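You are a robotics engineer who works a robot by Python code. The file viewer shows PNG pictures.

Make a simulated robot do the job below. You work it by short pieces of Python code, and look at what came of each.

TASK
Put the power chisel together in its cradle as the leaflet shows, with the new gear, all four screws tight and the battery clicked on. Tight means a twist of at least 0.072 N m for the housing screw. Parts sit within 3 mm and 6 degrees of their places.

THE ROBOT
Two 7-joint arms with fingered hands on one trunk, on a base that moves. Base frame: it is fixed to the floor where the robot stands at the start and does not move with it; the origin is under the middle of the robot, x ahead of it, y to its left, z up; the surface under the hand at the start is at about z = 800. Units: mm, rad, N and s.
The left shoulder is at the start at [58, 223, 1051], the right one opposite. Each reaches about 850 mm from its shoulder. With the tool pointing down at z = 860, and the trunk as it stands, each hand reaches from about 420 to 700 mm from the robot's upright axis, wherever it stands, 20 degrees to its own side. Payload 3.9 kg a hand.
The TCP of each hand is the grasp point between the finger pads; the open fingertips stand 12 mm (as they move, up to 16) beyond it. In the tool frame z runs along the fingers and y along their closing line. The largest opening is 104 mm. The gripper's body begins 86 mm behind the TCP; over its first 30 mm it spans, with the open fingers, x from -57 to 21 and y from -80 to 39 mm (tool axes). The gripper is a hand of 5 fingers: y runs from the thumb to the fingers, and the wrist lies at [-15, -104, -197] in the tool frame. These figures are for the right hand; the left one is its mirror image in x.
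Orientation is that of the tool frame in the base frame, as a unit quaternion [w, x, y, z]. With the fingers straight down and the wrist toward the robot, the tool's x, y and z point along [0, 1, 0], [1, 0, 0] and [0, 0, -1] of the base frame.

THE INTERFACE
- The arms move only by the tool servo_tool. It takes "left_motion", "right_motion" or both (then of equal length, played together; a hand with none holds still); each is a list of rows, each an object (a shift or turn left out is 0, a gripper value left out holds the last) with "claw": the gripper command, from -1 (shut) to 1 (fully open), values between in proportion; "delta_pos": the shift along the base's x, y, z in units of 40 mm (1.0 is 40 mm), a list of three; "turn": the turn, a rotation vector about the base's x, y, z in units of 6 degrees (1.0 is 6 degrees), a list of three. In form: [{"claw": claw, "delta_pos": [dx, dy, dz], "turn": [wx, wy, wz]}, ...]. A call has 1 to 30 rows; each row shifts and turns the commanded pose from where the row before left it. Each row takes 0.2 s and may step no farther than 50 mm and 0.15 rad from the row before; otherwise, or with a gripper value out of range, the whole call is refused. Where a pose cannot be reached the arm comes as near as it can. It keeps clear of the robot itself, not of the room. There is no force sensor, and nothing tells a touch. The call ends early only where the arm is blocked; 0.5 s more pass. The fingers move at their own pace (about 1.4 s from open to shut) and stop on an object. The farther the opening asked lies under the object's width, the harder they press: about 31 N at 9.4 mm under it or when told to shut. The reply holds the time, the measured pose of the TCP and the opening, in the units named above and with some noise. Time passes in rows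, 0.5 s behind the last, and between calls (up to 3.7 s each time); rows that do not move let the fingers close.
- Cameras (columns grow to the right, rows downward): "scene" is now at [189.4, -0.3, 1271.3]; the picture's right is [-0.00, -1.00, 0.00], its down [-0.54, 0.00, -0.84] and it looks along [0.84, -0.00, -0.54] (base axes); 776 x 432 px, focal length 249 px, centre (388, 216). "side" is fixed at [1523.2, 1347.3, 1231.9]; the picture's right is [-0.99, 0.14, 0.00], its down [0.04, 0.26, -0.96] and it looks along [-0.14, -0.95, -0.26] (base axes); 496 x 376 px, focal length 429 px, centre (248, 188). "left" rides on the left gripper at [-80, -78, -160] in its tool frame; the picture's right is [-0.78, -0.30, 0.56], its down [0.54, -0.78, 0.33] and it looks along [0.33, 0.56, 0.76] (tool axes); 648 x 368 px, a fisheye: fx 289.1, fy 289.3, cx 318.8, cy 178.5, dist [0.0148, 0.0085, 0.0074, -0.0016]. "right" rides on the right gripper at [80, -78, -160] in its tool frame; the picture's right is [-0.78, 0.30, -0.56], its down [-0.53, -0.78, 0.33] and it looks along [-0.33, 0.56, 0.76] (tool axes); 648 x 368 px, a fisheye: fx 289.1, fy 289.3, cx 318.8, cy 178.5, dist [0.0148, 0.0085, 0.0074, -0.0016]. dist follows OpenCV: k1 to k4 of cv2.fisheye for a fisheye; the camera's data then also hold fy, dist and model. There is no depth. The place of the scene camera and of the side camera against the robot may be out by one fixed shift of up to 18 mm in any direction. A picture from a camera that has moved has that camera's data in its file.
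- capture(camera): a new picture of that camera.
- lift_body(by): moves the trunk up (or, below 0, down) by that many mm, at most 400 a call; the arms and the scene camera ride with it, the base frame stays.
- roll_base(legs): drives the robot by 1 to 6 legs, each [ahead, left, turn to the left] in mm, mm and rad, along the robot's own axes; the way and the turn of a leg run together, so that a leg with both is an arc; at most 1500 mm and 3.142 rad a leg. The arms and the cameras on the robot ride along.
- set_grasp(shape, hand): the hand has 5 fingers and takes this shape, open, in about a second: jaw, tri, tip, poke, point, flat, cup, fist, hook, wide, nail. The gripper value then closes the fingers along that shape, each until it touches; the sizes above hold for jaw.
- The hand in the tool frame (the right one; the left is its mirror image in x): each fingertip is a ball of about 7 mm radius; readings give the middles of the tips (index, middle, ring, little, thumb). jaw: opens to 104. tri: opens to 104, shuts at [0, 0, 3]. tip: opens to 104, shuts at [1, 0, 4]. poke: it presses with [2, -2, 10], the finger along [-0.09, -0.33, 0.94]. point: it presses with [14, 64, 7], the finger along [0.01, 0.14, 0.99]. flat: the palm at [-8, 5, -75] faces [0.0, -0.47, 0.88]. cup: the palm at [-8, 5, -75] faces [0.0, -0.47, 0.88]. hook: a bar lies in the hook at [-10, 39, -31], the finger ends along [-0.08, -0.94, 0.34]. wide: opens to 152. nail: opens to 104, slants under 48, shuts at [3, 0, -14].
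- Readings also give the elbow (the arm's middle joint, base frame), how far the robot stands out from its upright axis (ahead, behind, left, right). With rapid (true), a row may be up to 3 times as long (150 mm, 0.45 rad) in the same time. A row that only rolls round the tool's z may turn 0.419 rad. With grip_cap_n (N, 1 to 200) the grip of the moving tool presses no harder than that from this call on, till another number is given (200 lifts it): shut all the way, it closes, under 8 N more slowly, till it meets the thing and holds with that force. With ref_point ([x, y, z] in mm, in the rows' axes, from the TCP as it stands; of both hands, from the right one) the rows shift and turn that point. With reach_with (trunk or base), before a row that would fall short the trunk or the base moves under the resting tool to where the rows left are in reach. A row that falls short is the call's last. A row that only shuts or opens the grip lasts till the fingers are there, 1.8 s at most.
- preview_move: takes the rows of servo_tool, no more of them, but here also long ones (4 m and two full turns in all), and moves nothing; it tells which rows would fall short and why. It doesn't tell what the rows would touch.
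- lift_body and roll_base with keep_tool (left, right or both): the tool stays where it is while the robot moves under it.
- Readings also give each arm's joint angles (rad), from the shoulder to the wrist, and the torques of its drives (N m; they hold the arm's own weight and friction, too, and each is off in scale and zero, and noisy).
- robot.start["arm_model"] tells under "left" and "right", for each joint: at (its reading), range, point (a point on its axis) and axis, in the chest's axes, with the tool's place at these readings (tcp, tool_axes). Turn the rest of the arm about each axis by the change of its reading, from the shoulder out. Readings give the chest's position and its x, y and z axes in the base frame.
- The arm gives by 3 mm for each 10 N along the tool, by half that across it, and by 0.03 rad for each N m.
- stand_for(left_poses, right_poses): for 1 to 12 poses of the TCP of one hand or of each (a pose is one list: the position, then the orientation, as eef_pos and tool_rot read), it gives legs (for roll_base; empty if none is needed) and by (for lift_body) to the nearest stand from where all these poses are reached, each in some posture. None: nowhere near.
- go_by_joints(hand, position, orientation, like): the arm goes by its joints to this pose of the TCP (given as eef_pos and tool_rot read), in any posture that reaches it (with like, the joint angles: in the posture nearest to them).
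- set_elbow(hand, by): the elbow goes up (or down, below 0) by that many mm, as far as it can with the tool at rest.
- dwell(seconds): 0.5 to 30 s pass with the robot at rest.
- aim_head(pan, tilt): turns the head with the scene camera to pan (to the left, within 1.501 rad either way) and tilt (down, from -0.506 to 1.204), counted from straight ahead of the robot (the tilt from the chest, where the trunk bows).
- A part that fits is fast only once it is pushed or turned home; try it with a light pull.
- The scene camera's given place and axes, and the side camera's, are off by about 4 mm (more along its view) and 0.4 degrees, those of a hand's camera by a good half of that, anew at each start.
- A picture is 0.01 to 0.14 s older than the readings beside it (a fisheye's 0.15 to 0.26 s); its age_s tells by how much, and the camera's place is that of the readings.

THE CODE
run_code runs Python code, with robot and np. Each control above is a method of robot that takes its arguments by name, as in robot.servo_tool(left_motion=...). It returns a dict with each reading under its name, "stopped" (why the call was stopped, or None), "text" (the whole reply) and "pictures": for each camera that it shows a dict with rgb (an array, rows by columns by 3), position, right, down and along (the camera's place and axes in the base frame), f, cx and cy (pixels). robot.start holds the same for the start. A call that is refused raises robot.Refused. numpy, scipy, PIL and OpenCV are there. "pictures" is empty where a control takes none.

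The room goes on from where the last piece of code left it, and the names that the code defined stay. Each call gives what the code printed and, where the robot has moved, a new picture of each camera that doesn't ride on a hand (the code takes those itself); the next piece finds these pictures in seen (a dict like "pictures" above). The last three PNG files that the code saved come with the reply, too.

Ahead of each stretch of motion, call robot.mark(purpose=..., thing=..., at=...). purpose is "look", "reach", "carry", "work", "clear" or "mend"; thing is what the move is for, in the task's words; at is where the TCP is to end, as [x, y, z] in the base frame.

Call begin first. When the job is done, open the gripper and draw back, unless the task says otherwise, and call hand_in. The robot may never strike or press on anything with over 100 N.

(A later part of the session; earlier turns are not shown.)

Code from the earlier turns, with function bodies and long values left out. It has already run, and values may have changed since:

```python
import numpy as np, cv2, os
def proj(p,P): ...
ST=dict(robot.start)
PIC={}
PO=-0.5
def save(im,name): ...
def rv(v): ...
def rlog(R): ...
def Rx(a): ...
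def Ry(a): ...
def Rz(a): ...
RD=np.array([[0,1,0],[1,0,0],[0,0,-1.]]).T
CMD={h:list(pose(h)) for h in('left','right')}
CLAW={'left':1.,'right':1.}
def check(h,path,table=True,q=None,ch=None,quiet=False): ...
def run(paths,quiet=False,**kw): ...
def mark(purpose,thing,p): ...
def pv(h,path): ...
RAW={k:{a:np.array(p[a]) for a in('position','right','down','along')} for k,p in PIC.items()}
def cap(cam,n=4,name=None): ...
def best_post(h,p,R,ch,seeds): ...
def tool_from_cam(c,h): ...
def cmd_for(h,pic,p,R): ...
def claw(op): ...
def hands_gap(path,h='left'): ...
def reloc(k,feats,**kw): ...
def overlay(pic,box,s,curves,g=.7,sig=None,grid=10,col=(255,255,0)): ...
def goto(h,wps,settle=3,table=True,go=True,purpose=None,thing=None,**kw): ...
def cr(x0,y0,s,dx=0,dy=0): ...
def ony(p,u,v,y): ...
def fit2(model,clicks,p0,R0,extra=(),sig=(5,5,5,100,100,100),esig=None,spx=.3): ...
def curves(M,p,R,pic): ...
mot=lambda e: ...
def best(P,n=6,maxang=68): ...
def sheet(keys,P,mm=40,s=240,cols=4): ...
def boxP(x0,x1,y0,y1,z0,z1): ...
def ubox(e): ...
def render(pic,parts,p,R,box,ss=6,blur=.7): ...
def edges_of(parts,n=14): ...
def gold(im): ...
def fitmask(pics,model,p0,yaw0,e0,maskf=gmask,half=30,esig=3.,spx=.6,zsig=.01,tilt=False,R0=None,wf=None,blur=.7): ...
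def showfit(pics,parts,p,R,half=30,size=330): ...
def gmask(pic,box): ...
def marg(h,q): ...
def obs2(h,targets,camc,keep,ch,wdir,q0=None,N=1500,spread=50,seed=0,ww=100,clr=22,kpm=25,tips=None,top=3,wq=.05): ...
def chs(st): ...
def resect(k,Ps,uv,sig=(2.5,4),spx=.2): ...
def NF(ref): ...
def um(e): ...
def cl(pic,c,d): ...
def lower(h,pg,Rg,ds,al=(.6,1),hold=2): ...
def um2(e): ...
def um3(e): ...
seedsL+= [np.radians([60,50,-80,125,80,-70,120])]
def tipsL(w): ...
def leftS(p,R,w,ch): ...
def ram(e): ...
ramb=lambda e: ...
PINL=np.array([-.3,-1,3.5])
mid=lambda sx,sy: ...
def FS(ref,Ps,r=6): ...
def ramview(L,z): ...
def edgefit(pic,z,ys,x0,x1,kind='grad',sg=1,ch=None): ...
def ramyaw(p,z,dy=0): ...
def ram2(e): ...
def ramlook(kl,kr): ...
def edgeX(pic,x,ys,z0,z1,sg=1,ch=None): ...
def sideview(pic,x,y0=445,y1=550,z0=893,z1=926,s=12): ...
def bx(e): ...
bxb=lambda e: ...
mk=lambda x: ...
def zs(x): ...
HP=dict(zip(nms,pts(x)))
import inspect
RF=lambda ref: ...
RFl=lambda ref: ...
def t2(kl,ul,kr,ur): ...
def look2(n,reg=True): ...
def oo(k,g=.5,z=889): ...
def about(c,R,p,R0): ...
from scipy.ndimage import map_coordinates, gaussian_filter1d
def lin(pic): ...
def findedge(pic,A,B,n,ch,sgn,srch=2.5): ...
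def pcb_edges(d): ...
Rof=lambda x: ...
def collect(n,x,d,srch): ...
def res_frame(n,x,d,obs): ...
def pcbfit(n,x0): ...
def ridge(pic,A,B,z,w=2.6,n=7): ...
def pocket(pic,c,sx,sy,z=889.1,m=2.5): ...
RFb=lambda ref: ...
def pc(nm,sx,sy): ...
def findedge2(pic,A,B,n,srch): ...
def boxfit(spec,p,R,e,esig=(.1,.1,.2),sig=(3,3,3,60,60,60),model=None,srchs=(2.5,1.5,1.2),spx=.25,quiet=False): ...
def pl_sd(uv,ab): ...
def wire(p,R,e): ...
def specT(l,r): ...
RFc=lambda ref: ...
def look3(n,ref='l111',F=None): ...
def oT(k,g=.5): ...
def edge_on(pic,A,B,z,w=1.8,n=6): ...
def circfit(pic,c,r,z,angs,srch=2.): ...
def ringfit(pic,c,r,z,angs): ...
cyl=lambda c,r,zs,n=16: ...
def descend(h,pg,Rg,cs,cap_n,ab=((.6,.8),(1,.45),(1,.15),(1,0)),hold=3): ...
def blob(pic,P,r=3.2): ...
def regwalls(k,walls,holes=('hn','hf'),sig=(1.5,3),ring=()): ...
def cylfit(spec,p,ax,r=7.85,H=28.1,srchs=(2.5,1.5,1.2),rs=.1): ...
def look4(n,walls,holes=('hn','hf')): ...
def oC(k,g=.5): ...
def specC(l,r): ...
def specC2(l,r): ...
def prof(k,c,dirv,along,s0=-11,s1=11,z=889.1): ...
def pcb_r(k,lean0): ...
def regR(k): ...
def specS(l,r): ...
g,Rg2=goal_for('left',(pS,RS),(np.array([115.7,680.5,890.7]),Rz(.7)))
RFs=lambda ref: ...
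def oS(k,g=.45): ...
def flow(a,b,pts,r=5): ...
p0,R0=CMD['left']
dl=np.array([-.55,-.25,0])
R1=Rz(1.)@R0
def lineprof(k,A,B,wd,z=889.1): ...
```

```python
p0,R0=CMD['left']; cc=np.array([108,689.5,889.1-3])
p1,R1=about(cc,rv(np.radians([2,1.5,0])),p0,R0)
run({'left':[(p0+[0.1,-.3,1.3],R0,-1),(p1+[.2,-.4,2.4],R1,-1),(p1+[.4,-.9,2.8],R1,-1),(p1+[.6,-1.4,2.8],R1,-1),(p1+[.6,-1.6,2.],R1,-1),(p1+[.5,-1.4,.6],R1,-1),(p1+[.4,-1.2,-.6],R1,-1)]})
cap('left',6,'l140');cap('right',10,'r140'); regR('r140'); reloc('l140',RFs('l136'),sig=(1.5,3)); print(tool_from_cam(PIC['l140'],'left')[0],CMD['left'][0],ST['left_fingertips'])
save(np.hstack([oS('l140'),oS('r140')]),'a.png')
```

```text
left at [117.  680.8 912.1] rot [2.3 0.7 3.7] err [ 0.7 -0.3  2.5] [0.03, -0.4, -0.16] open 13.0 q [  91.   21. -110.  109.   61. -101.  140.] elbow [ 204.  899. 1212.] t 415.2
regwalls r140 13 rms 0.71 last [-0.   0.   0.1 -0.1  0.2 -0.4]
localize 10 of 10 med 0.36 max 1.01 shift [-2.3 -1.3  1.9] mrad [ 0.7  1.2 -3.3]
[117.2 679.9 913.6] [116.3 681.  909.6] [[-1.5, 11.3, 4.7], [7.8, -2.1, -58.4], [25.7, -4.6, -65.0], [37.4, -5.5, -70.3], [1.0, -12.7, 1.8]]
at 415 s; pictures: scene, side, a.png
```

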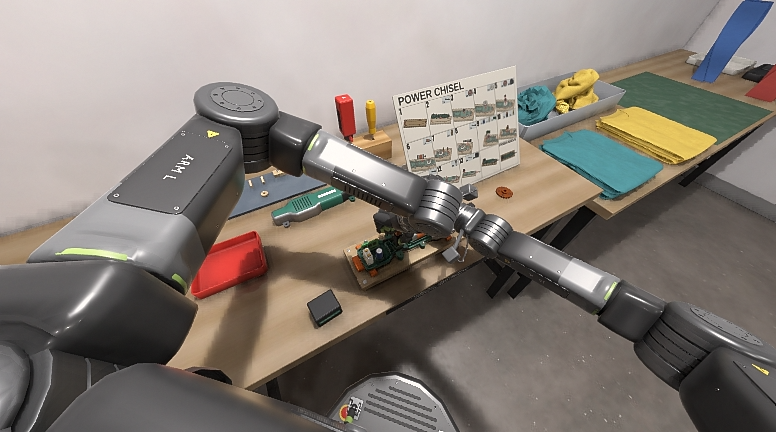

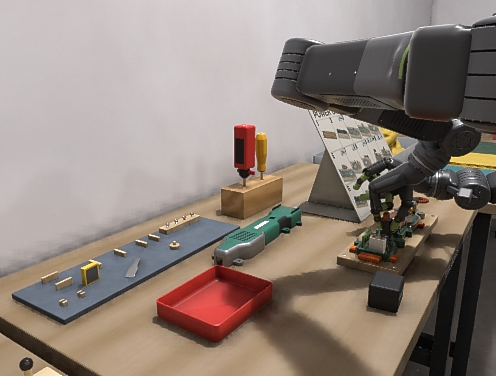

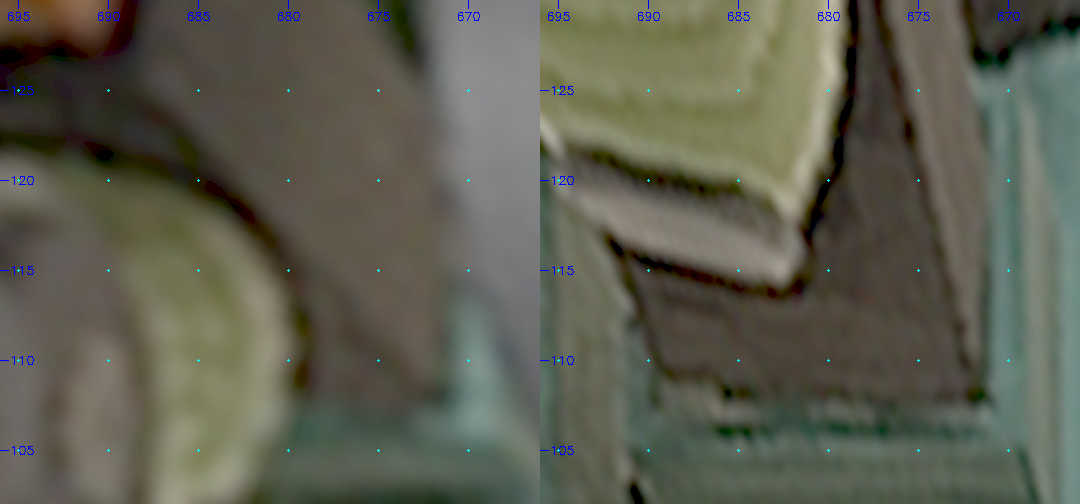

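```python
print(flow('l137','l140',[(301,222,0,-2),(309,213,0,-2),(326,230,0,-2),(313,242,0,-1),(338,240,0,-1)]))
save(np.vstack([np.hstack([overlay(PIC[k],(300,205,370,262),9,[],g=.42) for k in('l139','l140')]),np.hstack([overlay(PIC[k],(108,285,178,350),9,[],g=.42) for k in('r139','r140')])]),'a.png')
```

```text
[(np.float64(-0.875), np.float64(-4.25), 0.99), (np.float64(-1.5), np.float64(-3.375), 0.93), (np.float64(-1.0), np.float64(-1.25), 0.96), (np.float64(-2.0), np.float64(-2.125), 0.97), (np.float64(-0.25), np.float64(0.375), 0.98)]
at 415 s; pictures: a.png
```

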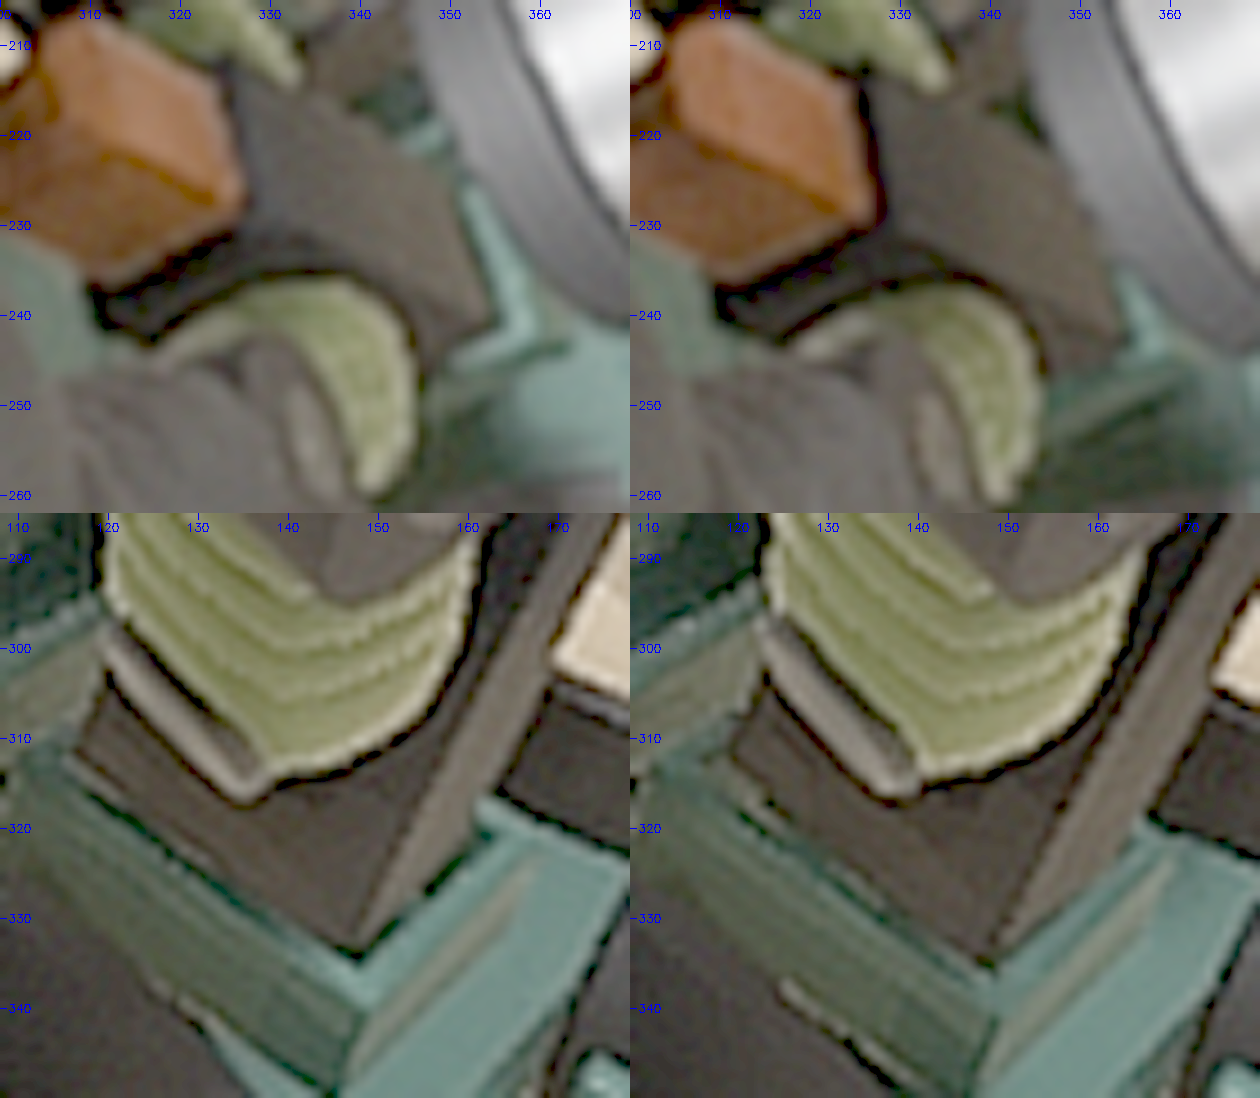

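```python
p0,R0=CMD['left']
R137=Rg2; dR=Rx(5.5)@Ry(-5.5)@Rz(1.2); R1=dR@R137
g=np.array([108.9,672.5,890.8])-dR@np.array([-7.7,-11.5,-24.6]); print(g,np.degrees(rlog(R1@RD.T)))
w=rlog(R1@R0.T)
path=[(p0+[0,0,3],R0,-1),(p0+[-.3,0,7],rv(.15*w)@R0,-1),(np.r_[(p0*.4+g*.6)[:2],g[2]+2.5],rv(.6*w)@R0,-1),(g+[0,0,3],R1,-1),(g+[0,0,1.5],R1,-1),(g,R1,-1),(g,R1,-1)]
print(hands_gap(path,'left')); mark('mend','switch',g); run({'left':path})
cap('left',6,'l141');cap('right',10,'r141'); regR('r141'); reloc('l141',RFs('l136'),sig=(1.5,3)); print(tool_from_cam(PIC['l141'],'left')[0],CMD['left'][0],ST['left_fingertips'])
save(np.hstack([overlay(PIC['l141'],(315,205,375,268),11,[np.array(list(HP.values()))],col=(255,0,0),g=.42)[:690],overlay(PIC['r141'],(105,262,190,349),8,[np.array(list(HP.values()))],col=(255,0,0),g=.42)[:690]]),'a.png')
```

```text
[114.  681.7 917. ] [ 5.6 -6.   3.8]
23
left at [114.2 682.9 915.7] rot [ 5.7 -5.9  3.8] err [ 0.3  1.2 -1.3] [0.1, 0.09, 0.01] open 12.0 q [  95.   14. -115.  108.   65. -104.  143.] elbow [ 183.  867. 1232.] t 417.3
regwalls r141 14 rms 0.62 last [ 1.4  0.8 -1.4 -0.3 -0.7  2.8]
localize 8 of 10 med 0.84 max 1.75 shift [-1.6 -1.9 -1.7] mrad [-2.2  2.2 -0.5]
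[114.1 680.8 915.4] [114.  681.7 917. ] [[-1.8, 10.8, 3.9], [7.8, -2.1, -58.4], [25.7, -4.6, -65.0], [37.4, -5.5, -70.3], [-1.4, -14.0, 2.9]]
at 417 s; pictures: scene, side, a.png
```

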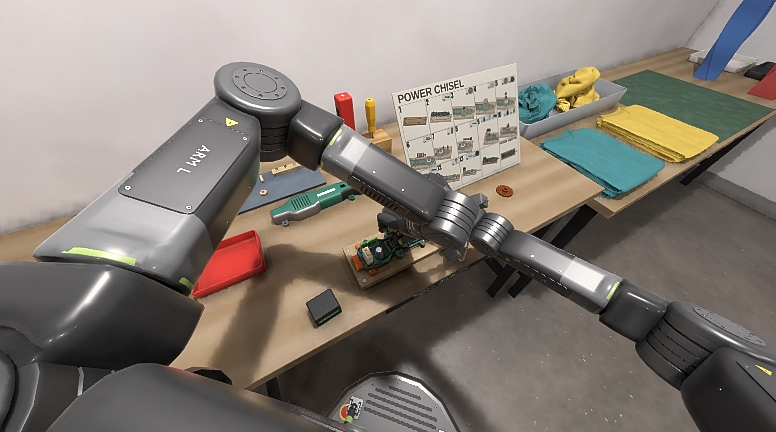

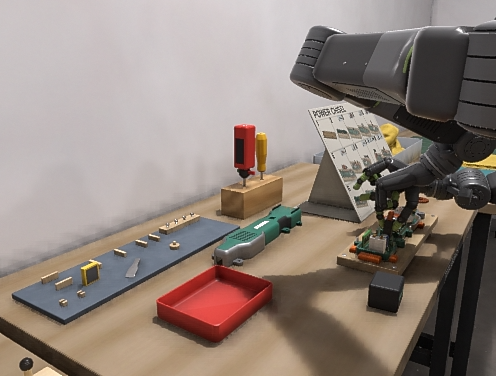

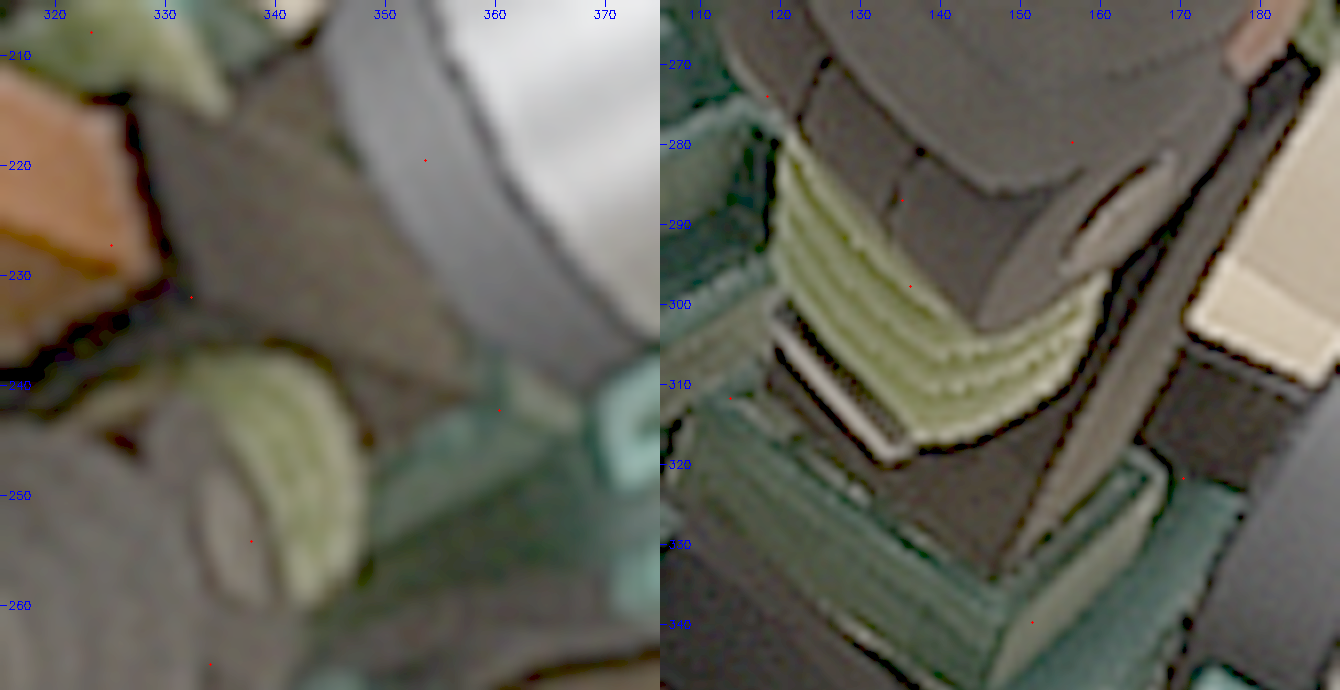

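```python
def regR(k,ref='r139'):
    for a in('position','right','down','along'): PIC[k][a]=PIC[ref][a].copy()
    RAW.pop(k,None)
    fs=FS(ref,[HP['hn'],[78,692,891],[84,686,891],[116,658,920],[100,660,908],[99,655,893],[135,725.3,912.8],[105.5,737,910],[95,757,914],[135,769,912.8],[123,757,914]],6)
    reloc(k,fs,sig=(.5,1.5))
regR('r141'); regR('r140')
save(np.hstack([oS('r140'),oS('r141')]),'a.png')
print(PIC['r141']['position'],PIC['r139']['position'])
```

```text
localize 9 of 11 med 0.08 max 1.11 shift [ 0.2 -0.2  0. ] mrad [ 0.1 -0.3  0.1]
localize 10 of 11 med 0.13 max 0.54 shift [0.2 0.2 0.1] mrad [ 0.4 -0.2  0.8]
[  2.9 639.1 982.8] [  2.7 639.3 982.8]
at 417 s; pictures: a.png
```

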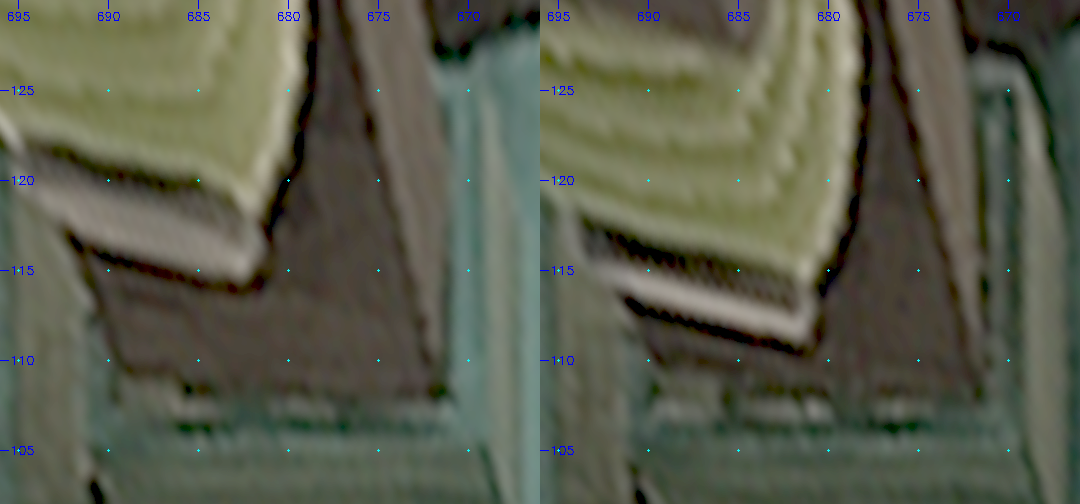

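```python
p0,R0=CMD['left']
run({'left':[(p0+[1.0,.5,0],R0,-1),(p0+[1.,.5,-.8],R0,-1),(p0+[.9,.4,-1.6],R0,-1)]})
cap('left',6,'l142');cap('right',10,'r142'); regR('r142'); reloc('l142',RFs('l141'),sig=(1.5,3)); print(tool_from_cam(PIC['l142'],'left')[0],CMD['left'][0],ST['left_fingertips'])
print(flow('l141','l142',[(301,222,0,0),(309,213,0,0),(327,230,0,0),(313,242,0,0),(338,240,0,0)]))
print(flow('r141','r142',[(180,270,0,2),(133,318,0,2),(148,338,0,0)]))
save(np.hstack([oS('r141'),oS('r142')]),'a.png')
```

```text
left at [115.5 682.7 915.8] rot [ 5.7 -5.8  3.8] err [0.6 0.6 0.4] [0.14, 0.2, 0.02] open 12.0 q [  95.   14. -115.  108.   65. -104.  143.] elbow [ 187.  867. 1228.] t 418.1
localize 10 of 11 med 0.1 max 0.6 shift [ 0.2 -0.1  0. ] mrad [ 0.1 -0.5  0.2]
localize 10 of 10 med 0.16 max 0.42 shift [ 0.  -0.4  0.1] mrad [-0.2 -0.5  1.1]
[115.6 681.9 916.2] [114.9 682.1 915.4] [[-1.8, 10.8, 3.9], [7.8, -2.1, -58.4], [25.7, -4.6, -65.0], [37.4, -5.5, -70.3], [-1.4, -14.0, 2.9]]
[(np.float64(0.0), np.float64(0.0), 1.0), (np.float64(0.125), np.float64(0.0), 1.0), (np.float64(0.0), np.float64(0.25), 1.0), (np.float64(0.0), np.float64(0.125), 0.99), (np.float64(0.0), np.float64(0.0), 1.0)]
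[(np.float64(-2.625), np.float64(-1.0), 0.91), (np.float64(1.875), np.float64(-1.0), 0.57), (np.float64(0.25), np.float64(-0.125), 0.96)]
at 418 s; pictures: scene, side, a.png
```

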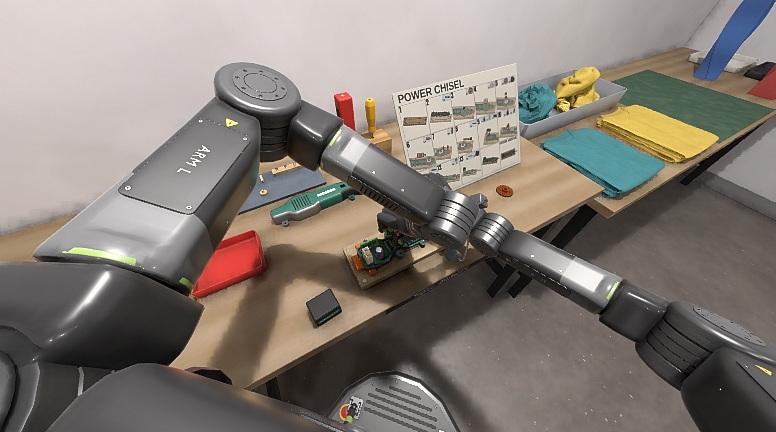

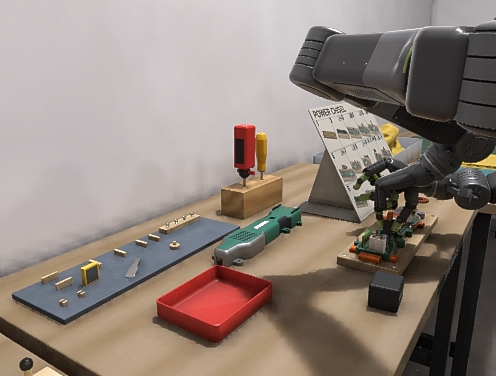

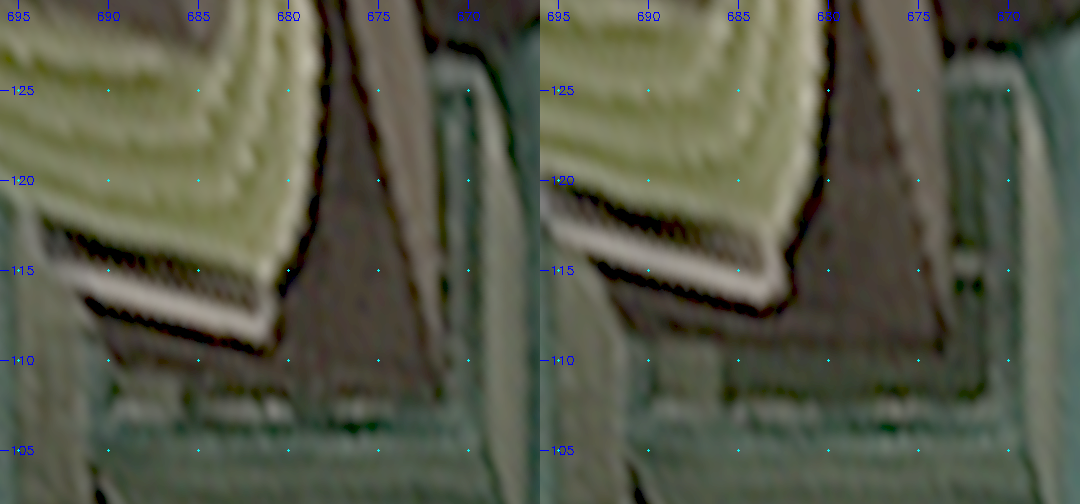

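```python
p0,R0=CMD['left']
run({'left':[(p0+[0,0,-.8],R0,-1),(p0+[-.3,-.3,-1.6],R0,-1),(p0+[-.5,-.5,-2.2],R0,-1),(p0+[-.5,-.5,-2.2],R0,-1)]})
cap('left',6,'l143');cap('right',10,'r143'); regR('r143'); reloc('l143',RFs('l141'),sig=(1.5,3)); print(tool_from_cam(PIC['l143'],'left')[0],CMD['left'][0],ST['left_fingertips'])
print(flow('l141','l143',[(301,222,0,0),(309,213,0,0),(327,230,0,0),(313,242,0,0),(338,240,0,0)]))
save(np.hstack([oS('r142'),oS('r143')]),'a.png')
save(np.hstack([overlay(PIC[k],(335,220,375,260),14,[],g=.42) for k in('l142','l143')]),'b.png')
```

```text
left at [115.5 684.  914.7] rot [ 5.7 -5.9  3.8] err [1.1 2.4 1.5] [0.1, 0.09, 0.01] open 12.7 q [  95.   14. -115.  108.   65. -104.  143.] elbow [ 184.  867. 1227.] t 419.1
localize 10 of 11 med 0.1 max 0.78 shift [ 0.  -0.1  0. ] mrad [-0.1 -0.2  0.1]
localize 10 of 10 med 0.12 max 0.2 shift [-1.1 -0.5 -0.9] mrad [-0.3  1.  -0.4]
[115.3 682.1 913.8] [114.4 681.6 913.2] [[-1.8, 10.8, 3.9], [7.8, -2.1, -58.4], [25.7, -4.6, -65.0], [37.4, -5.5, -70.3], [-0.6, -14.7, 1.9]]
[(np.float64(-0.75), np.float64(1.0), 0.99), (np.float64(0.25), np.float64(0.5), 0.97), (np.float64(-0.375), np.float64(0.625), 1.0), (np.float64(-0.375), np.float64(0.375), 0.99), (np.float64(0.125), np.float64(0.0), 1.0)]
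at 419 s; pictures: scene, side, a.png, b.png
```

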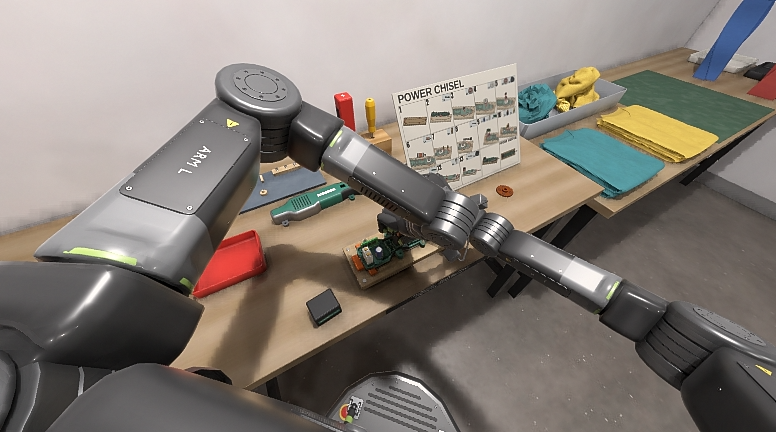

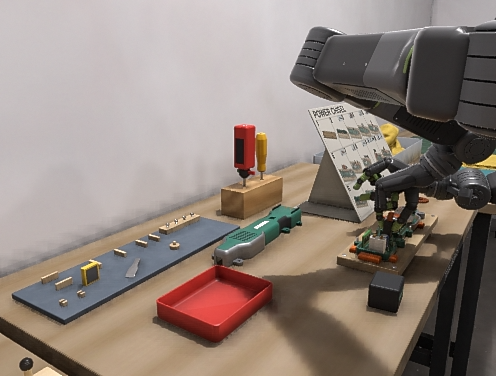

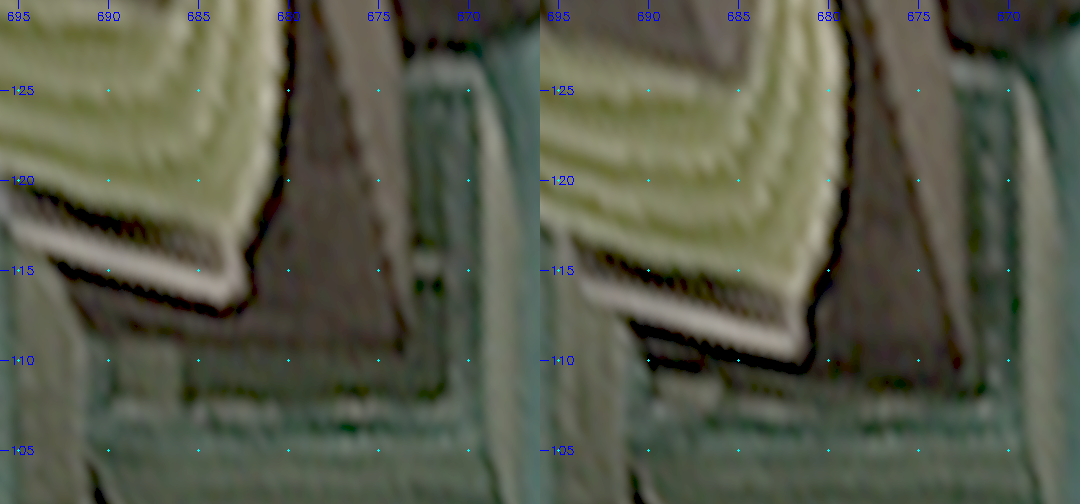

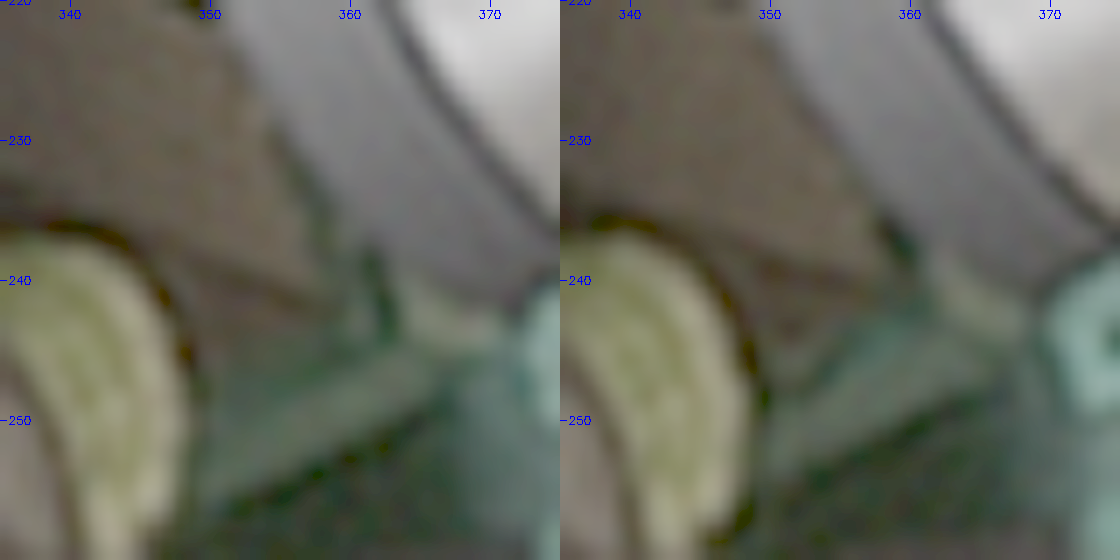

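```python
p0,R0=CMD['left']
run({'left':[(p0+np.array(d),R0,-1) for d in((-.9,-.7,0),(-1.7,-1.4,-.1),(-2.4,-2.,-.3),(-3.,-2.5,-.6),(-3.2,-2.7,-1.4),(-3.1,-2.6,-2.4),(-3.,-2.5,-3.2))]})
cap('left',6,'l144');cap('right',10,'r144'); regR('r144'); reloc('l144',RFs('l141'),sig=(1.5,3)); print(tool_from_cam(PIC['l144'],'left')[0],CMD['left'][0],ST['left_fingertips'])
print(flow('l141','l144',[(301,222,0,0),(309,213,0,0),(327,230,0,0),(313,242,0,0),(338,240,0,0)]))
save(np.hstack([oS('r143'),oS('r144')]),'a.png')
```

```text
left at [112.5 679.7 910.7] rot [ 5.8 -6.2  3.9] err [1.2 0.6 0.7] [0.22, -0.22, 0.15] open 12.7 q [  94.   13. -116.  107.   65. -104.  144.] elbow [ 179.  866. 1224.] t 420.8
localize 9 of 11 med 0.3 max 1.19 shift [1.  0.5 0. ] mrad [ 1.  -0.5 -2.7]
localize 9 of 10 med 0.22 max 0.69 shift [-0.1 -1.3  0.6] mrad [0.2 0.6 0.3]
[113.7 679.3 910.3] [111.4 679.1 910. ] [[-2.3, 12.2, 3.4], [7.8, -2.1, -58.4], [25.7, -4.6, -65.0], [37.4, -5.5, -70.3], [-0.6, -14.7, 1.9]]
[(np.float64(3.0), np.float64(-1.125), 0.98), (np.float64(0.625), np.float64(0.25), 0.9), (np.float64(2.25), np.float64(0.375), 0.96), (np.float64(0.75), np.float64(-1.0), 0.97), (np.float64(-0.375), np.float64(-1.125), 0.96)]
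at 421 s; pictures: scene, side, a.png
```

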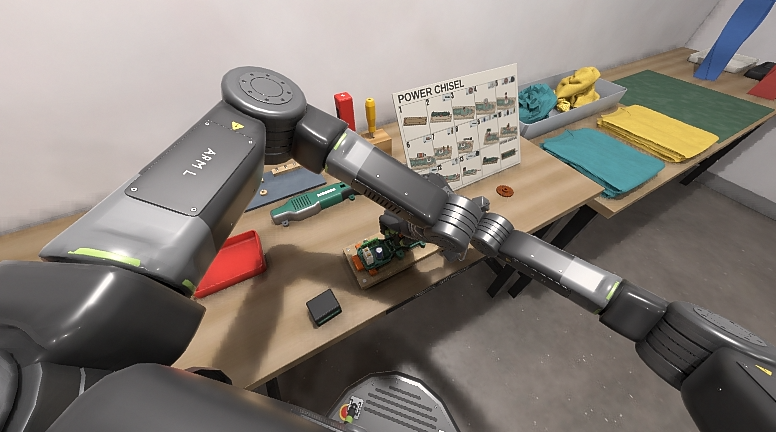

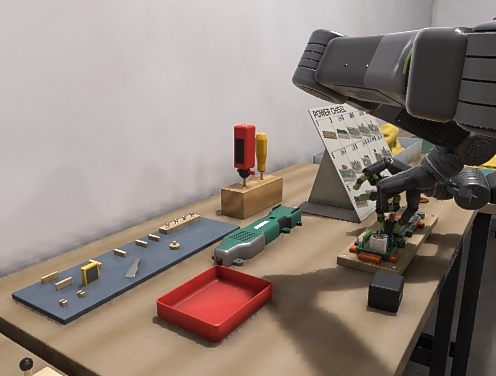

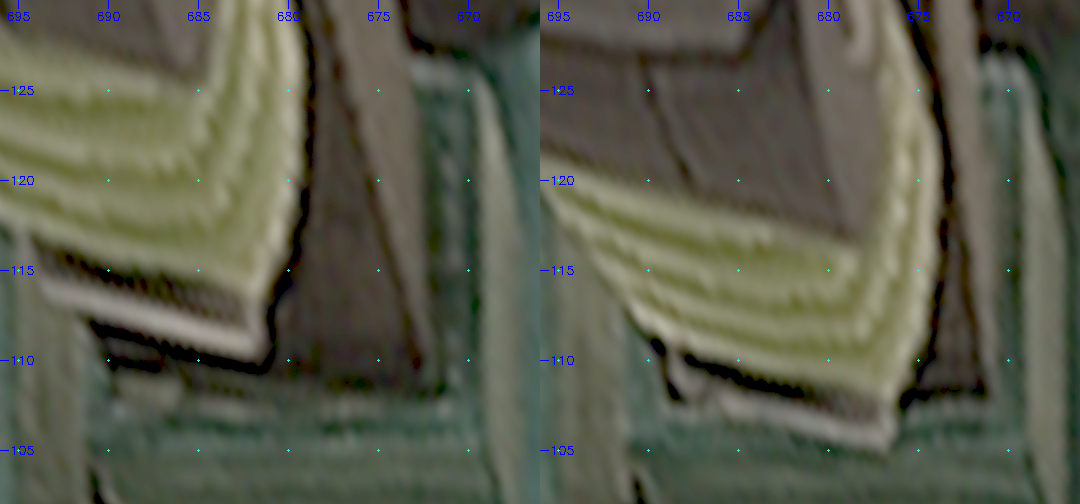

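```python
p0,R0=CMD['left']; R1=rv(np.radians([.3,-.3,3.5]))@RD; g=np.array([115.5,682.6,905.5]); w=rlog(R1@R0.T)
mark('work','switch',g-[0,0,2])
path=[(np.r_[p0[:2]+(g-p0)[:2]*a,p0[2]+(g-p0)[2]*b],rv(a*w)@R0,-1) for a,b in((.2,.1),(.45,.3),(.7,.55),(.9,.8),(1,1))]+[(g-[0,0,1.2],R1,-1),(g-[0,0,2.4],R1,-1),(g-[0,0,2.4],R1,-1)]
run({'left':path})
cap('left',6,'l145');cap('right',10,'r145'); regR('r145'); reloc('l145',RFs('l136'),sig=(1.5,3)); print(tool_from_cam(PIC['l145'],'left')[0],CMD['left'][0],ST['left_fingertips'])
wS=wire(np.array([115.7,680.5,881]),Rz(.7),(15.9,18,33))
save(np.hstack([overlay(PIC['l145'],(290,200,375,280),8,wS,col=(255,0,0),g=.45),overlay(PIC['r145'],(100,240,207,347),6,wS,col=(255,0,0),g=.45)[:640]]),'a.png')
```

```text
left at [115.8 683.5 905.4] rot [ 0.2 -0.5  3.4] err [0.3 0.9 2.3] [-0.12, -0.16, -0.06] open 12.9 q [  94.   20. -114.  111.   61.  -98.  144.] elbow [ 203.  895. 1219.] t 422.5
localize 10 of 11 med 0.17 max 0.84 shift [ 0.6  0.6 -0.1] mrad [ 1.3 -0.3 -2.7]
localize 8 of 10 med 0.31 max 0.71 shift [-0.6 -0.9  0.6] mrad [ 0.9  0.6 -4.1]
[116.7 682.  905.9] [115.5 682.6 903.1] [[-2.4, 11.0, 3.5], [7.8, -2.1, -58.4], [25.7, -4.6, -65.0], [37.4, -5.5, -70.3], [-0.6, -14.7, 1.9]]
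at 423 s; pictures: scene, side, a.png
```

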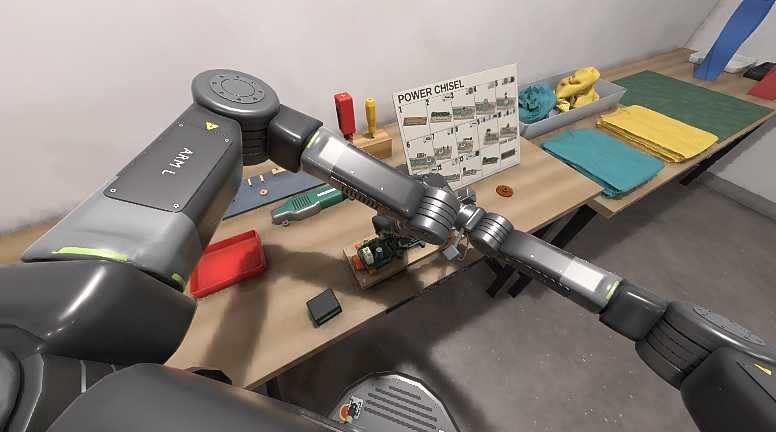

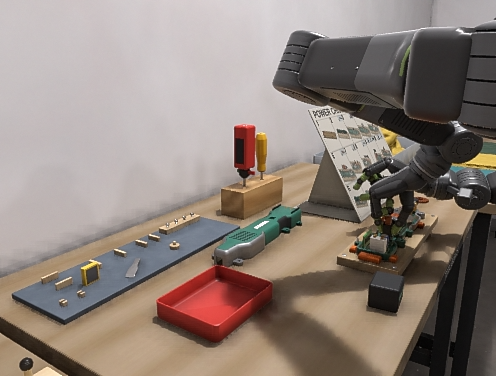

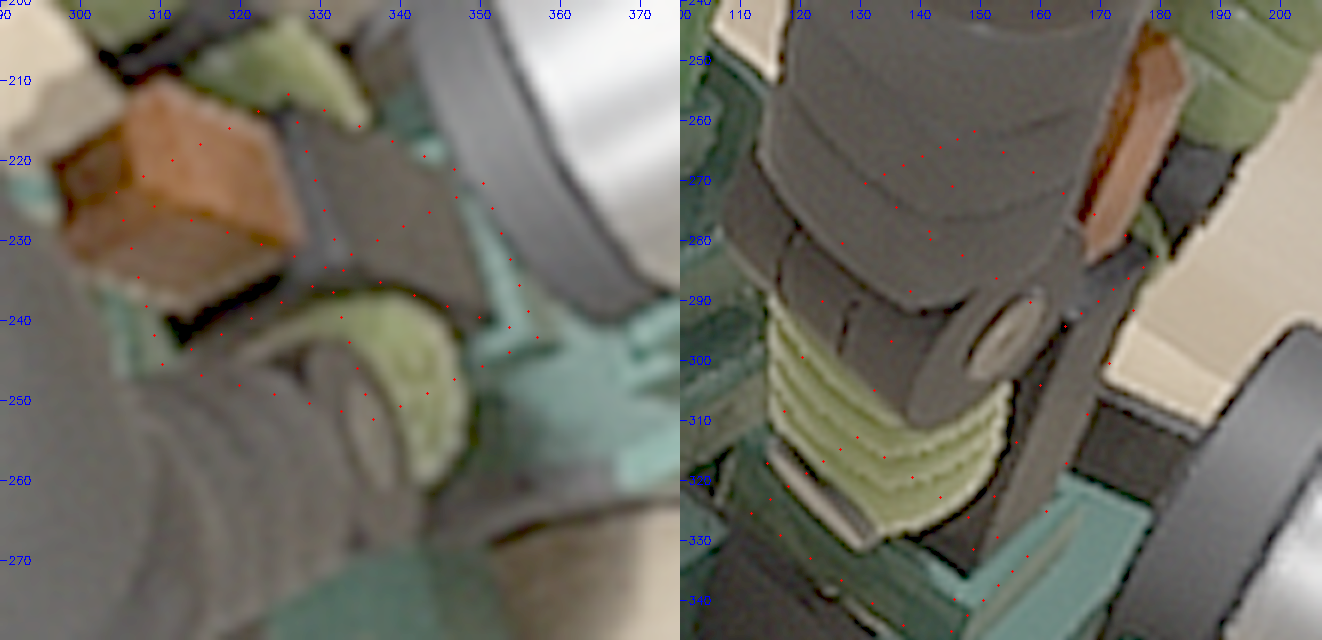

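```python
p0,R0=CMD['left']
Rg=Rz(-86.9)@RD; pinch=np.array([486.9,1123,892.2]); pg=pinch-Rg@PINL
mark('clear','switch',p0+[0,0,45])
sv=[p0.copy(),R0.copy()],CLAW['left']; CMD['left']=[p0+[0,0,3],R0]; CLAW['left']=claw(28)
wps=[(p0+[0,0,46],R0,claw(30)),(p0+[30,50,56],Rz(-6)@RD,claw(34)),(pg+[-25,-30,52],Rg,claw(44)),(pg+[0,0,40],Rg,claw(44)),(pg+[0,0,22],Rg,claw(44))]
path=goto('left',wps,settle=4,go=False); print(hands_gap(path,'left')); CMD['left'],CLAW['left']=sv
r=pv('left',[(p0+[0,0,3],R0,claw(28))]+path); print([p[0].round(0).tolist() for p in path[:6]])
```

```text
left 24 rows; ik err 0.0 q [  92.   74. -129.   32.  162.  -75. -101.] {'cradle': (15.0, 0, 0), 'lid': (41.0, 0, 11), 'red': (47.0, 16, 11), 'works': (8.0, 0, 0), 'table': (46.0, 0, 19)}
gap between the arms 34
34
every row is in reach
[[116.0, 683.0, 918.0], [119.0, 689.0, 942.0], [133.0, 711.0, 955.0], [152.0, 740.0, 958.0], [175.0, 766.0, 958.0], [198.0, 792.0, 957.0]]
at 423 s; pictures: scene, side
```

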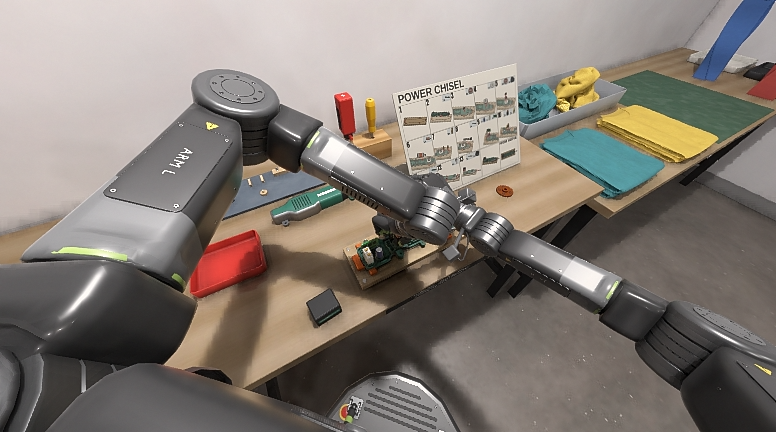

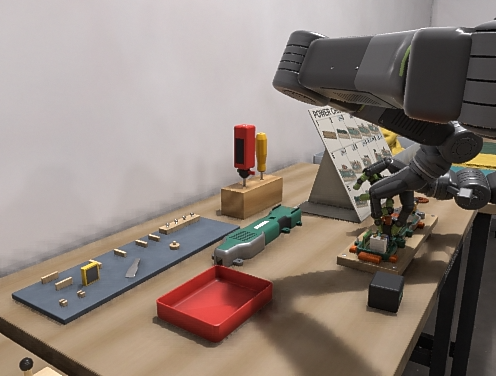

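```python
r=pv('left',[(p0+[0,0,3],R0,claw(28))]+path[:-3]+[(pg+[0,0,10],Rg,0),(pg+[0,0,-3],Rg,0),(pg+[4,4,-3],Rg,0)])
print(best_post('left',pg,Rg,None,seedsL) if False else '')
q=check('left',path+[(pg,Rg,0)]); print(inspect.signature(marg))
```

```text
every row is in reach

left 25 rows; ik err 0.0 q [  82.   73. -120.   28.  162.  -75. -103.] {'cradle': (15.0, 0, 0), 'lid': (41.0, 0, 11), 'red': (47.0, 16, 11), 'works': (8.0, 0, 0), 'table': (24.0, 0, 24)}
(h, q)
at 423 s; pictures: scene, side
```

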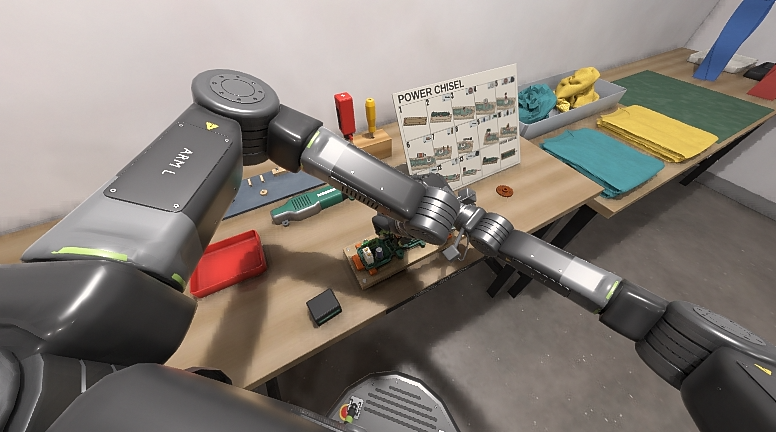

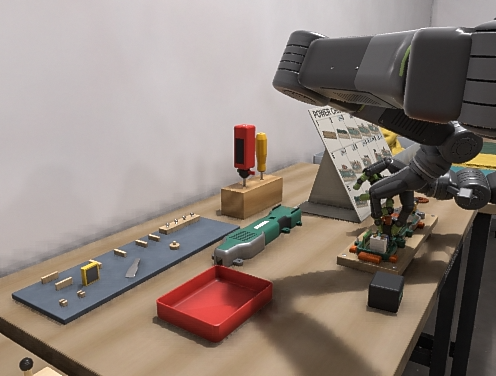

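```python
run({'left':[(p0+[0,0,2],R0,claw(24)),(p0+[0,0,3],R0,claw(28))]},grip_cap_n=40,quiet=True)
mark('reach','filter',path[-1][0]); run({'left':path})
cap('left',6,'l146');cap('right',8,'r146'); regR('r146','r128')
save(overlay(PIC['l146'],(280,160,420,300),7,wire(np.array([486.9,1123,869.2]),Rz(3.1),(8.9,30.1,30.2)),g=.7,col=(255,0,0)),'a.png')
save(overlay(PIC['r146'],(0,160,210,360),5,wS,col=(255,0,0)),'b.png'); print(ST['left_fingertips'],tool_from_cam(PIC['l146'],'left')[0])
```

```text
left at [ 487.9 1124.2  917.1] rot [ -0.2  -0.1 -86.9] err [ 0.7  2.2 -0.6] [-0.15, 0.06, -0.01] open 42.2 q [  87.   77. -115.   34.  153.  -75.  -99.] elbow [ 204. 1207. 1194.] t 429.2
localize 10 of 11 med 0.19 max 0.37 shift [ 0.8  0.3 -0.2] mrad [ 1.5 -0.3 -3.4]
[[0.6, 27.7, 4.4], [9.6, -4.5, -47.4], [25.5, -7.6, -55.1], [36.3, -8.6, -61.2], [0.0, -29.8, 3.1]] [ 488.3 1123.2  916.6]
at 429 s; pictures: scene, side, a.png, b.png
```

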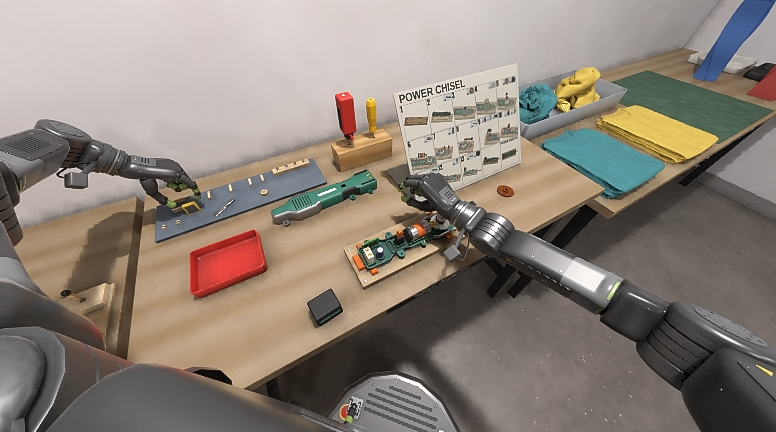

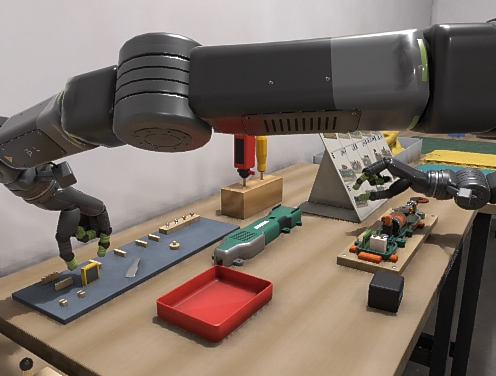

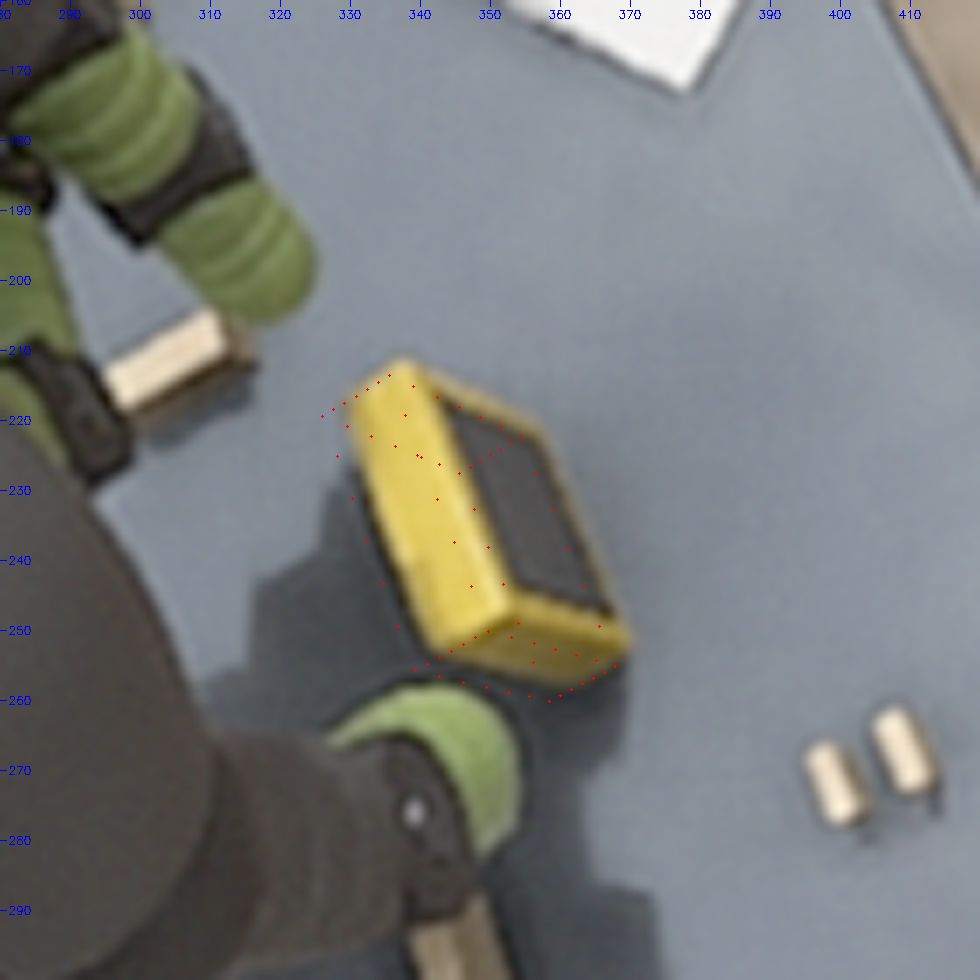

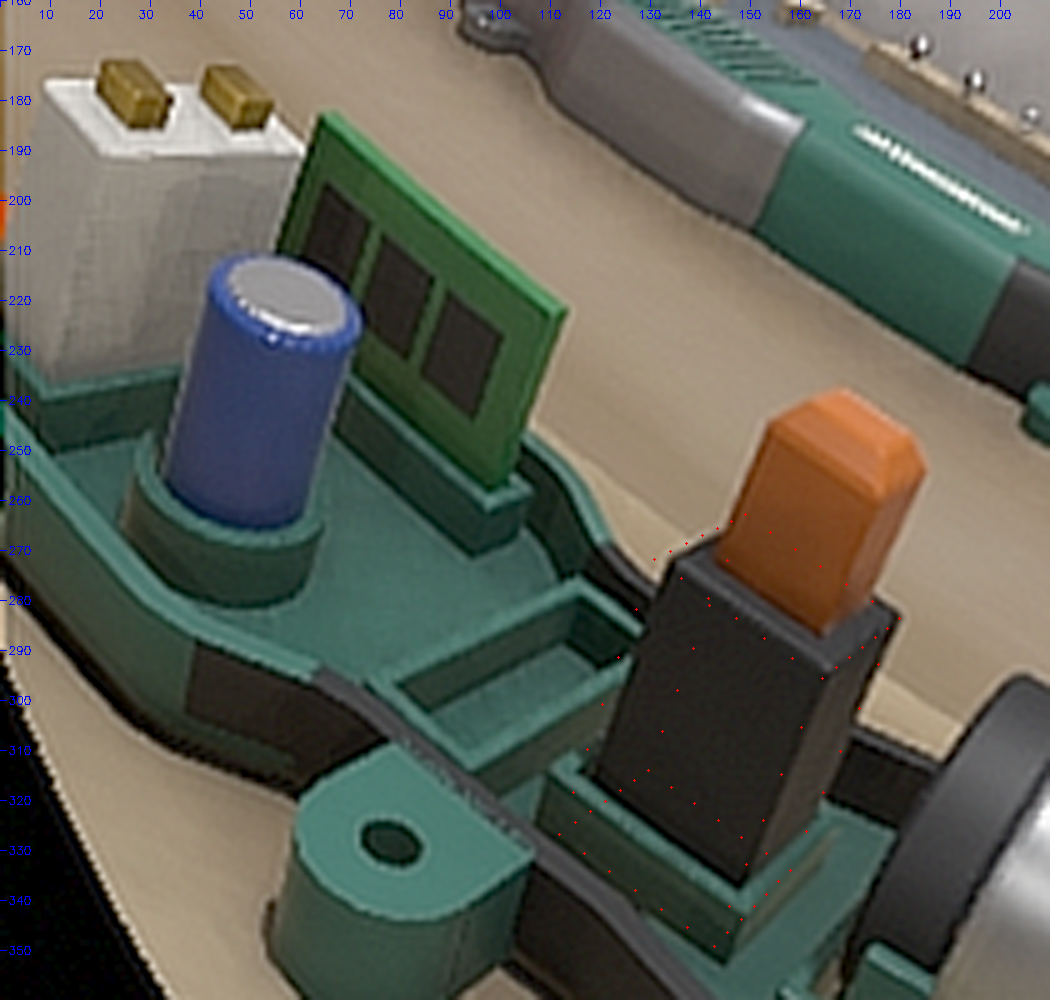

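```python
c=cr(280,160,7)
ck=cl(PIC['l146'],c,dict(tnr=(507,600),tfr=(430,652),tff=(347,402),tnf=(408,355),bnr=(637,640),bfr=(563,686),bnf=(540,426)))
p1,R1,e1=fit2(bx,ck,np.array([486.9,1123,869.2]),Rz(3.1),extra=(8.9,30.1,30.2),esig=(.4,.4,.5),sig=(4,4,.5,3,3,100),spx=.4)
p1,R1,e1=boxfit({'l146':[('tfr','tff',.1,.9),('tff','tnf',.2,.8),('tnf','bnf',.15,.85),('bnr','bfr',.2,.8),('bfr','tfr',.15,.85),('tnr','tfr',.2,.8)]},p1,R1,e1,esig=(.3,.3,.3),sig=(2,2,.3,2,2,30),srchs=(1.2,1.2))
yaw=np.degrees(rlog(R1))[2]; Rg=Rz(yaw-90)@RD
want=np.r_[p1[:2],892.3]-Rg@np.array([-.2,-1.2,3.2])
pg,Rg=cmd_for('left',PIC['l146'],want,Rg); pg[2]-=.7; print(want,pg,np.degrees(rlog(Rg@RD.T)))
```

```text
fit [484.29, 1122.0, 869.14] turn [ 0.1 -0.   0.5] extra [9.38, 29.47, 30.35] sd [0.27, 0.28, 0.5] [0.2 0.2 0.6] rms [0.63, 0.32, 0.9, 0.23, 0.48, 0.39, 0.49]
box [484.89, 1122.39, 869.09] rot [0.1, -0.0, 3.2] size [7.01, 29.24, 30.24] sd [0.24, 0.22, 0.3] [0.1, 0.1, 0.7] res [-0.1, 0.1, -0.1, -0.6, -0.3, -0.1]
[ 485.2 1121.2  895.5] [ 484.1 1120.   895.9] [  0.1   0.2 -86.8]
at 429 s; pictures: none, as the robot has not moved
```

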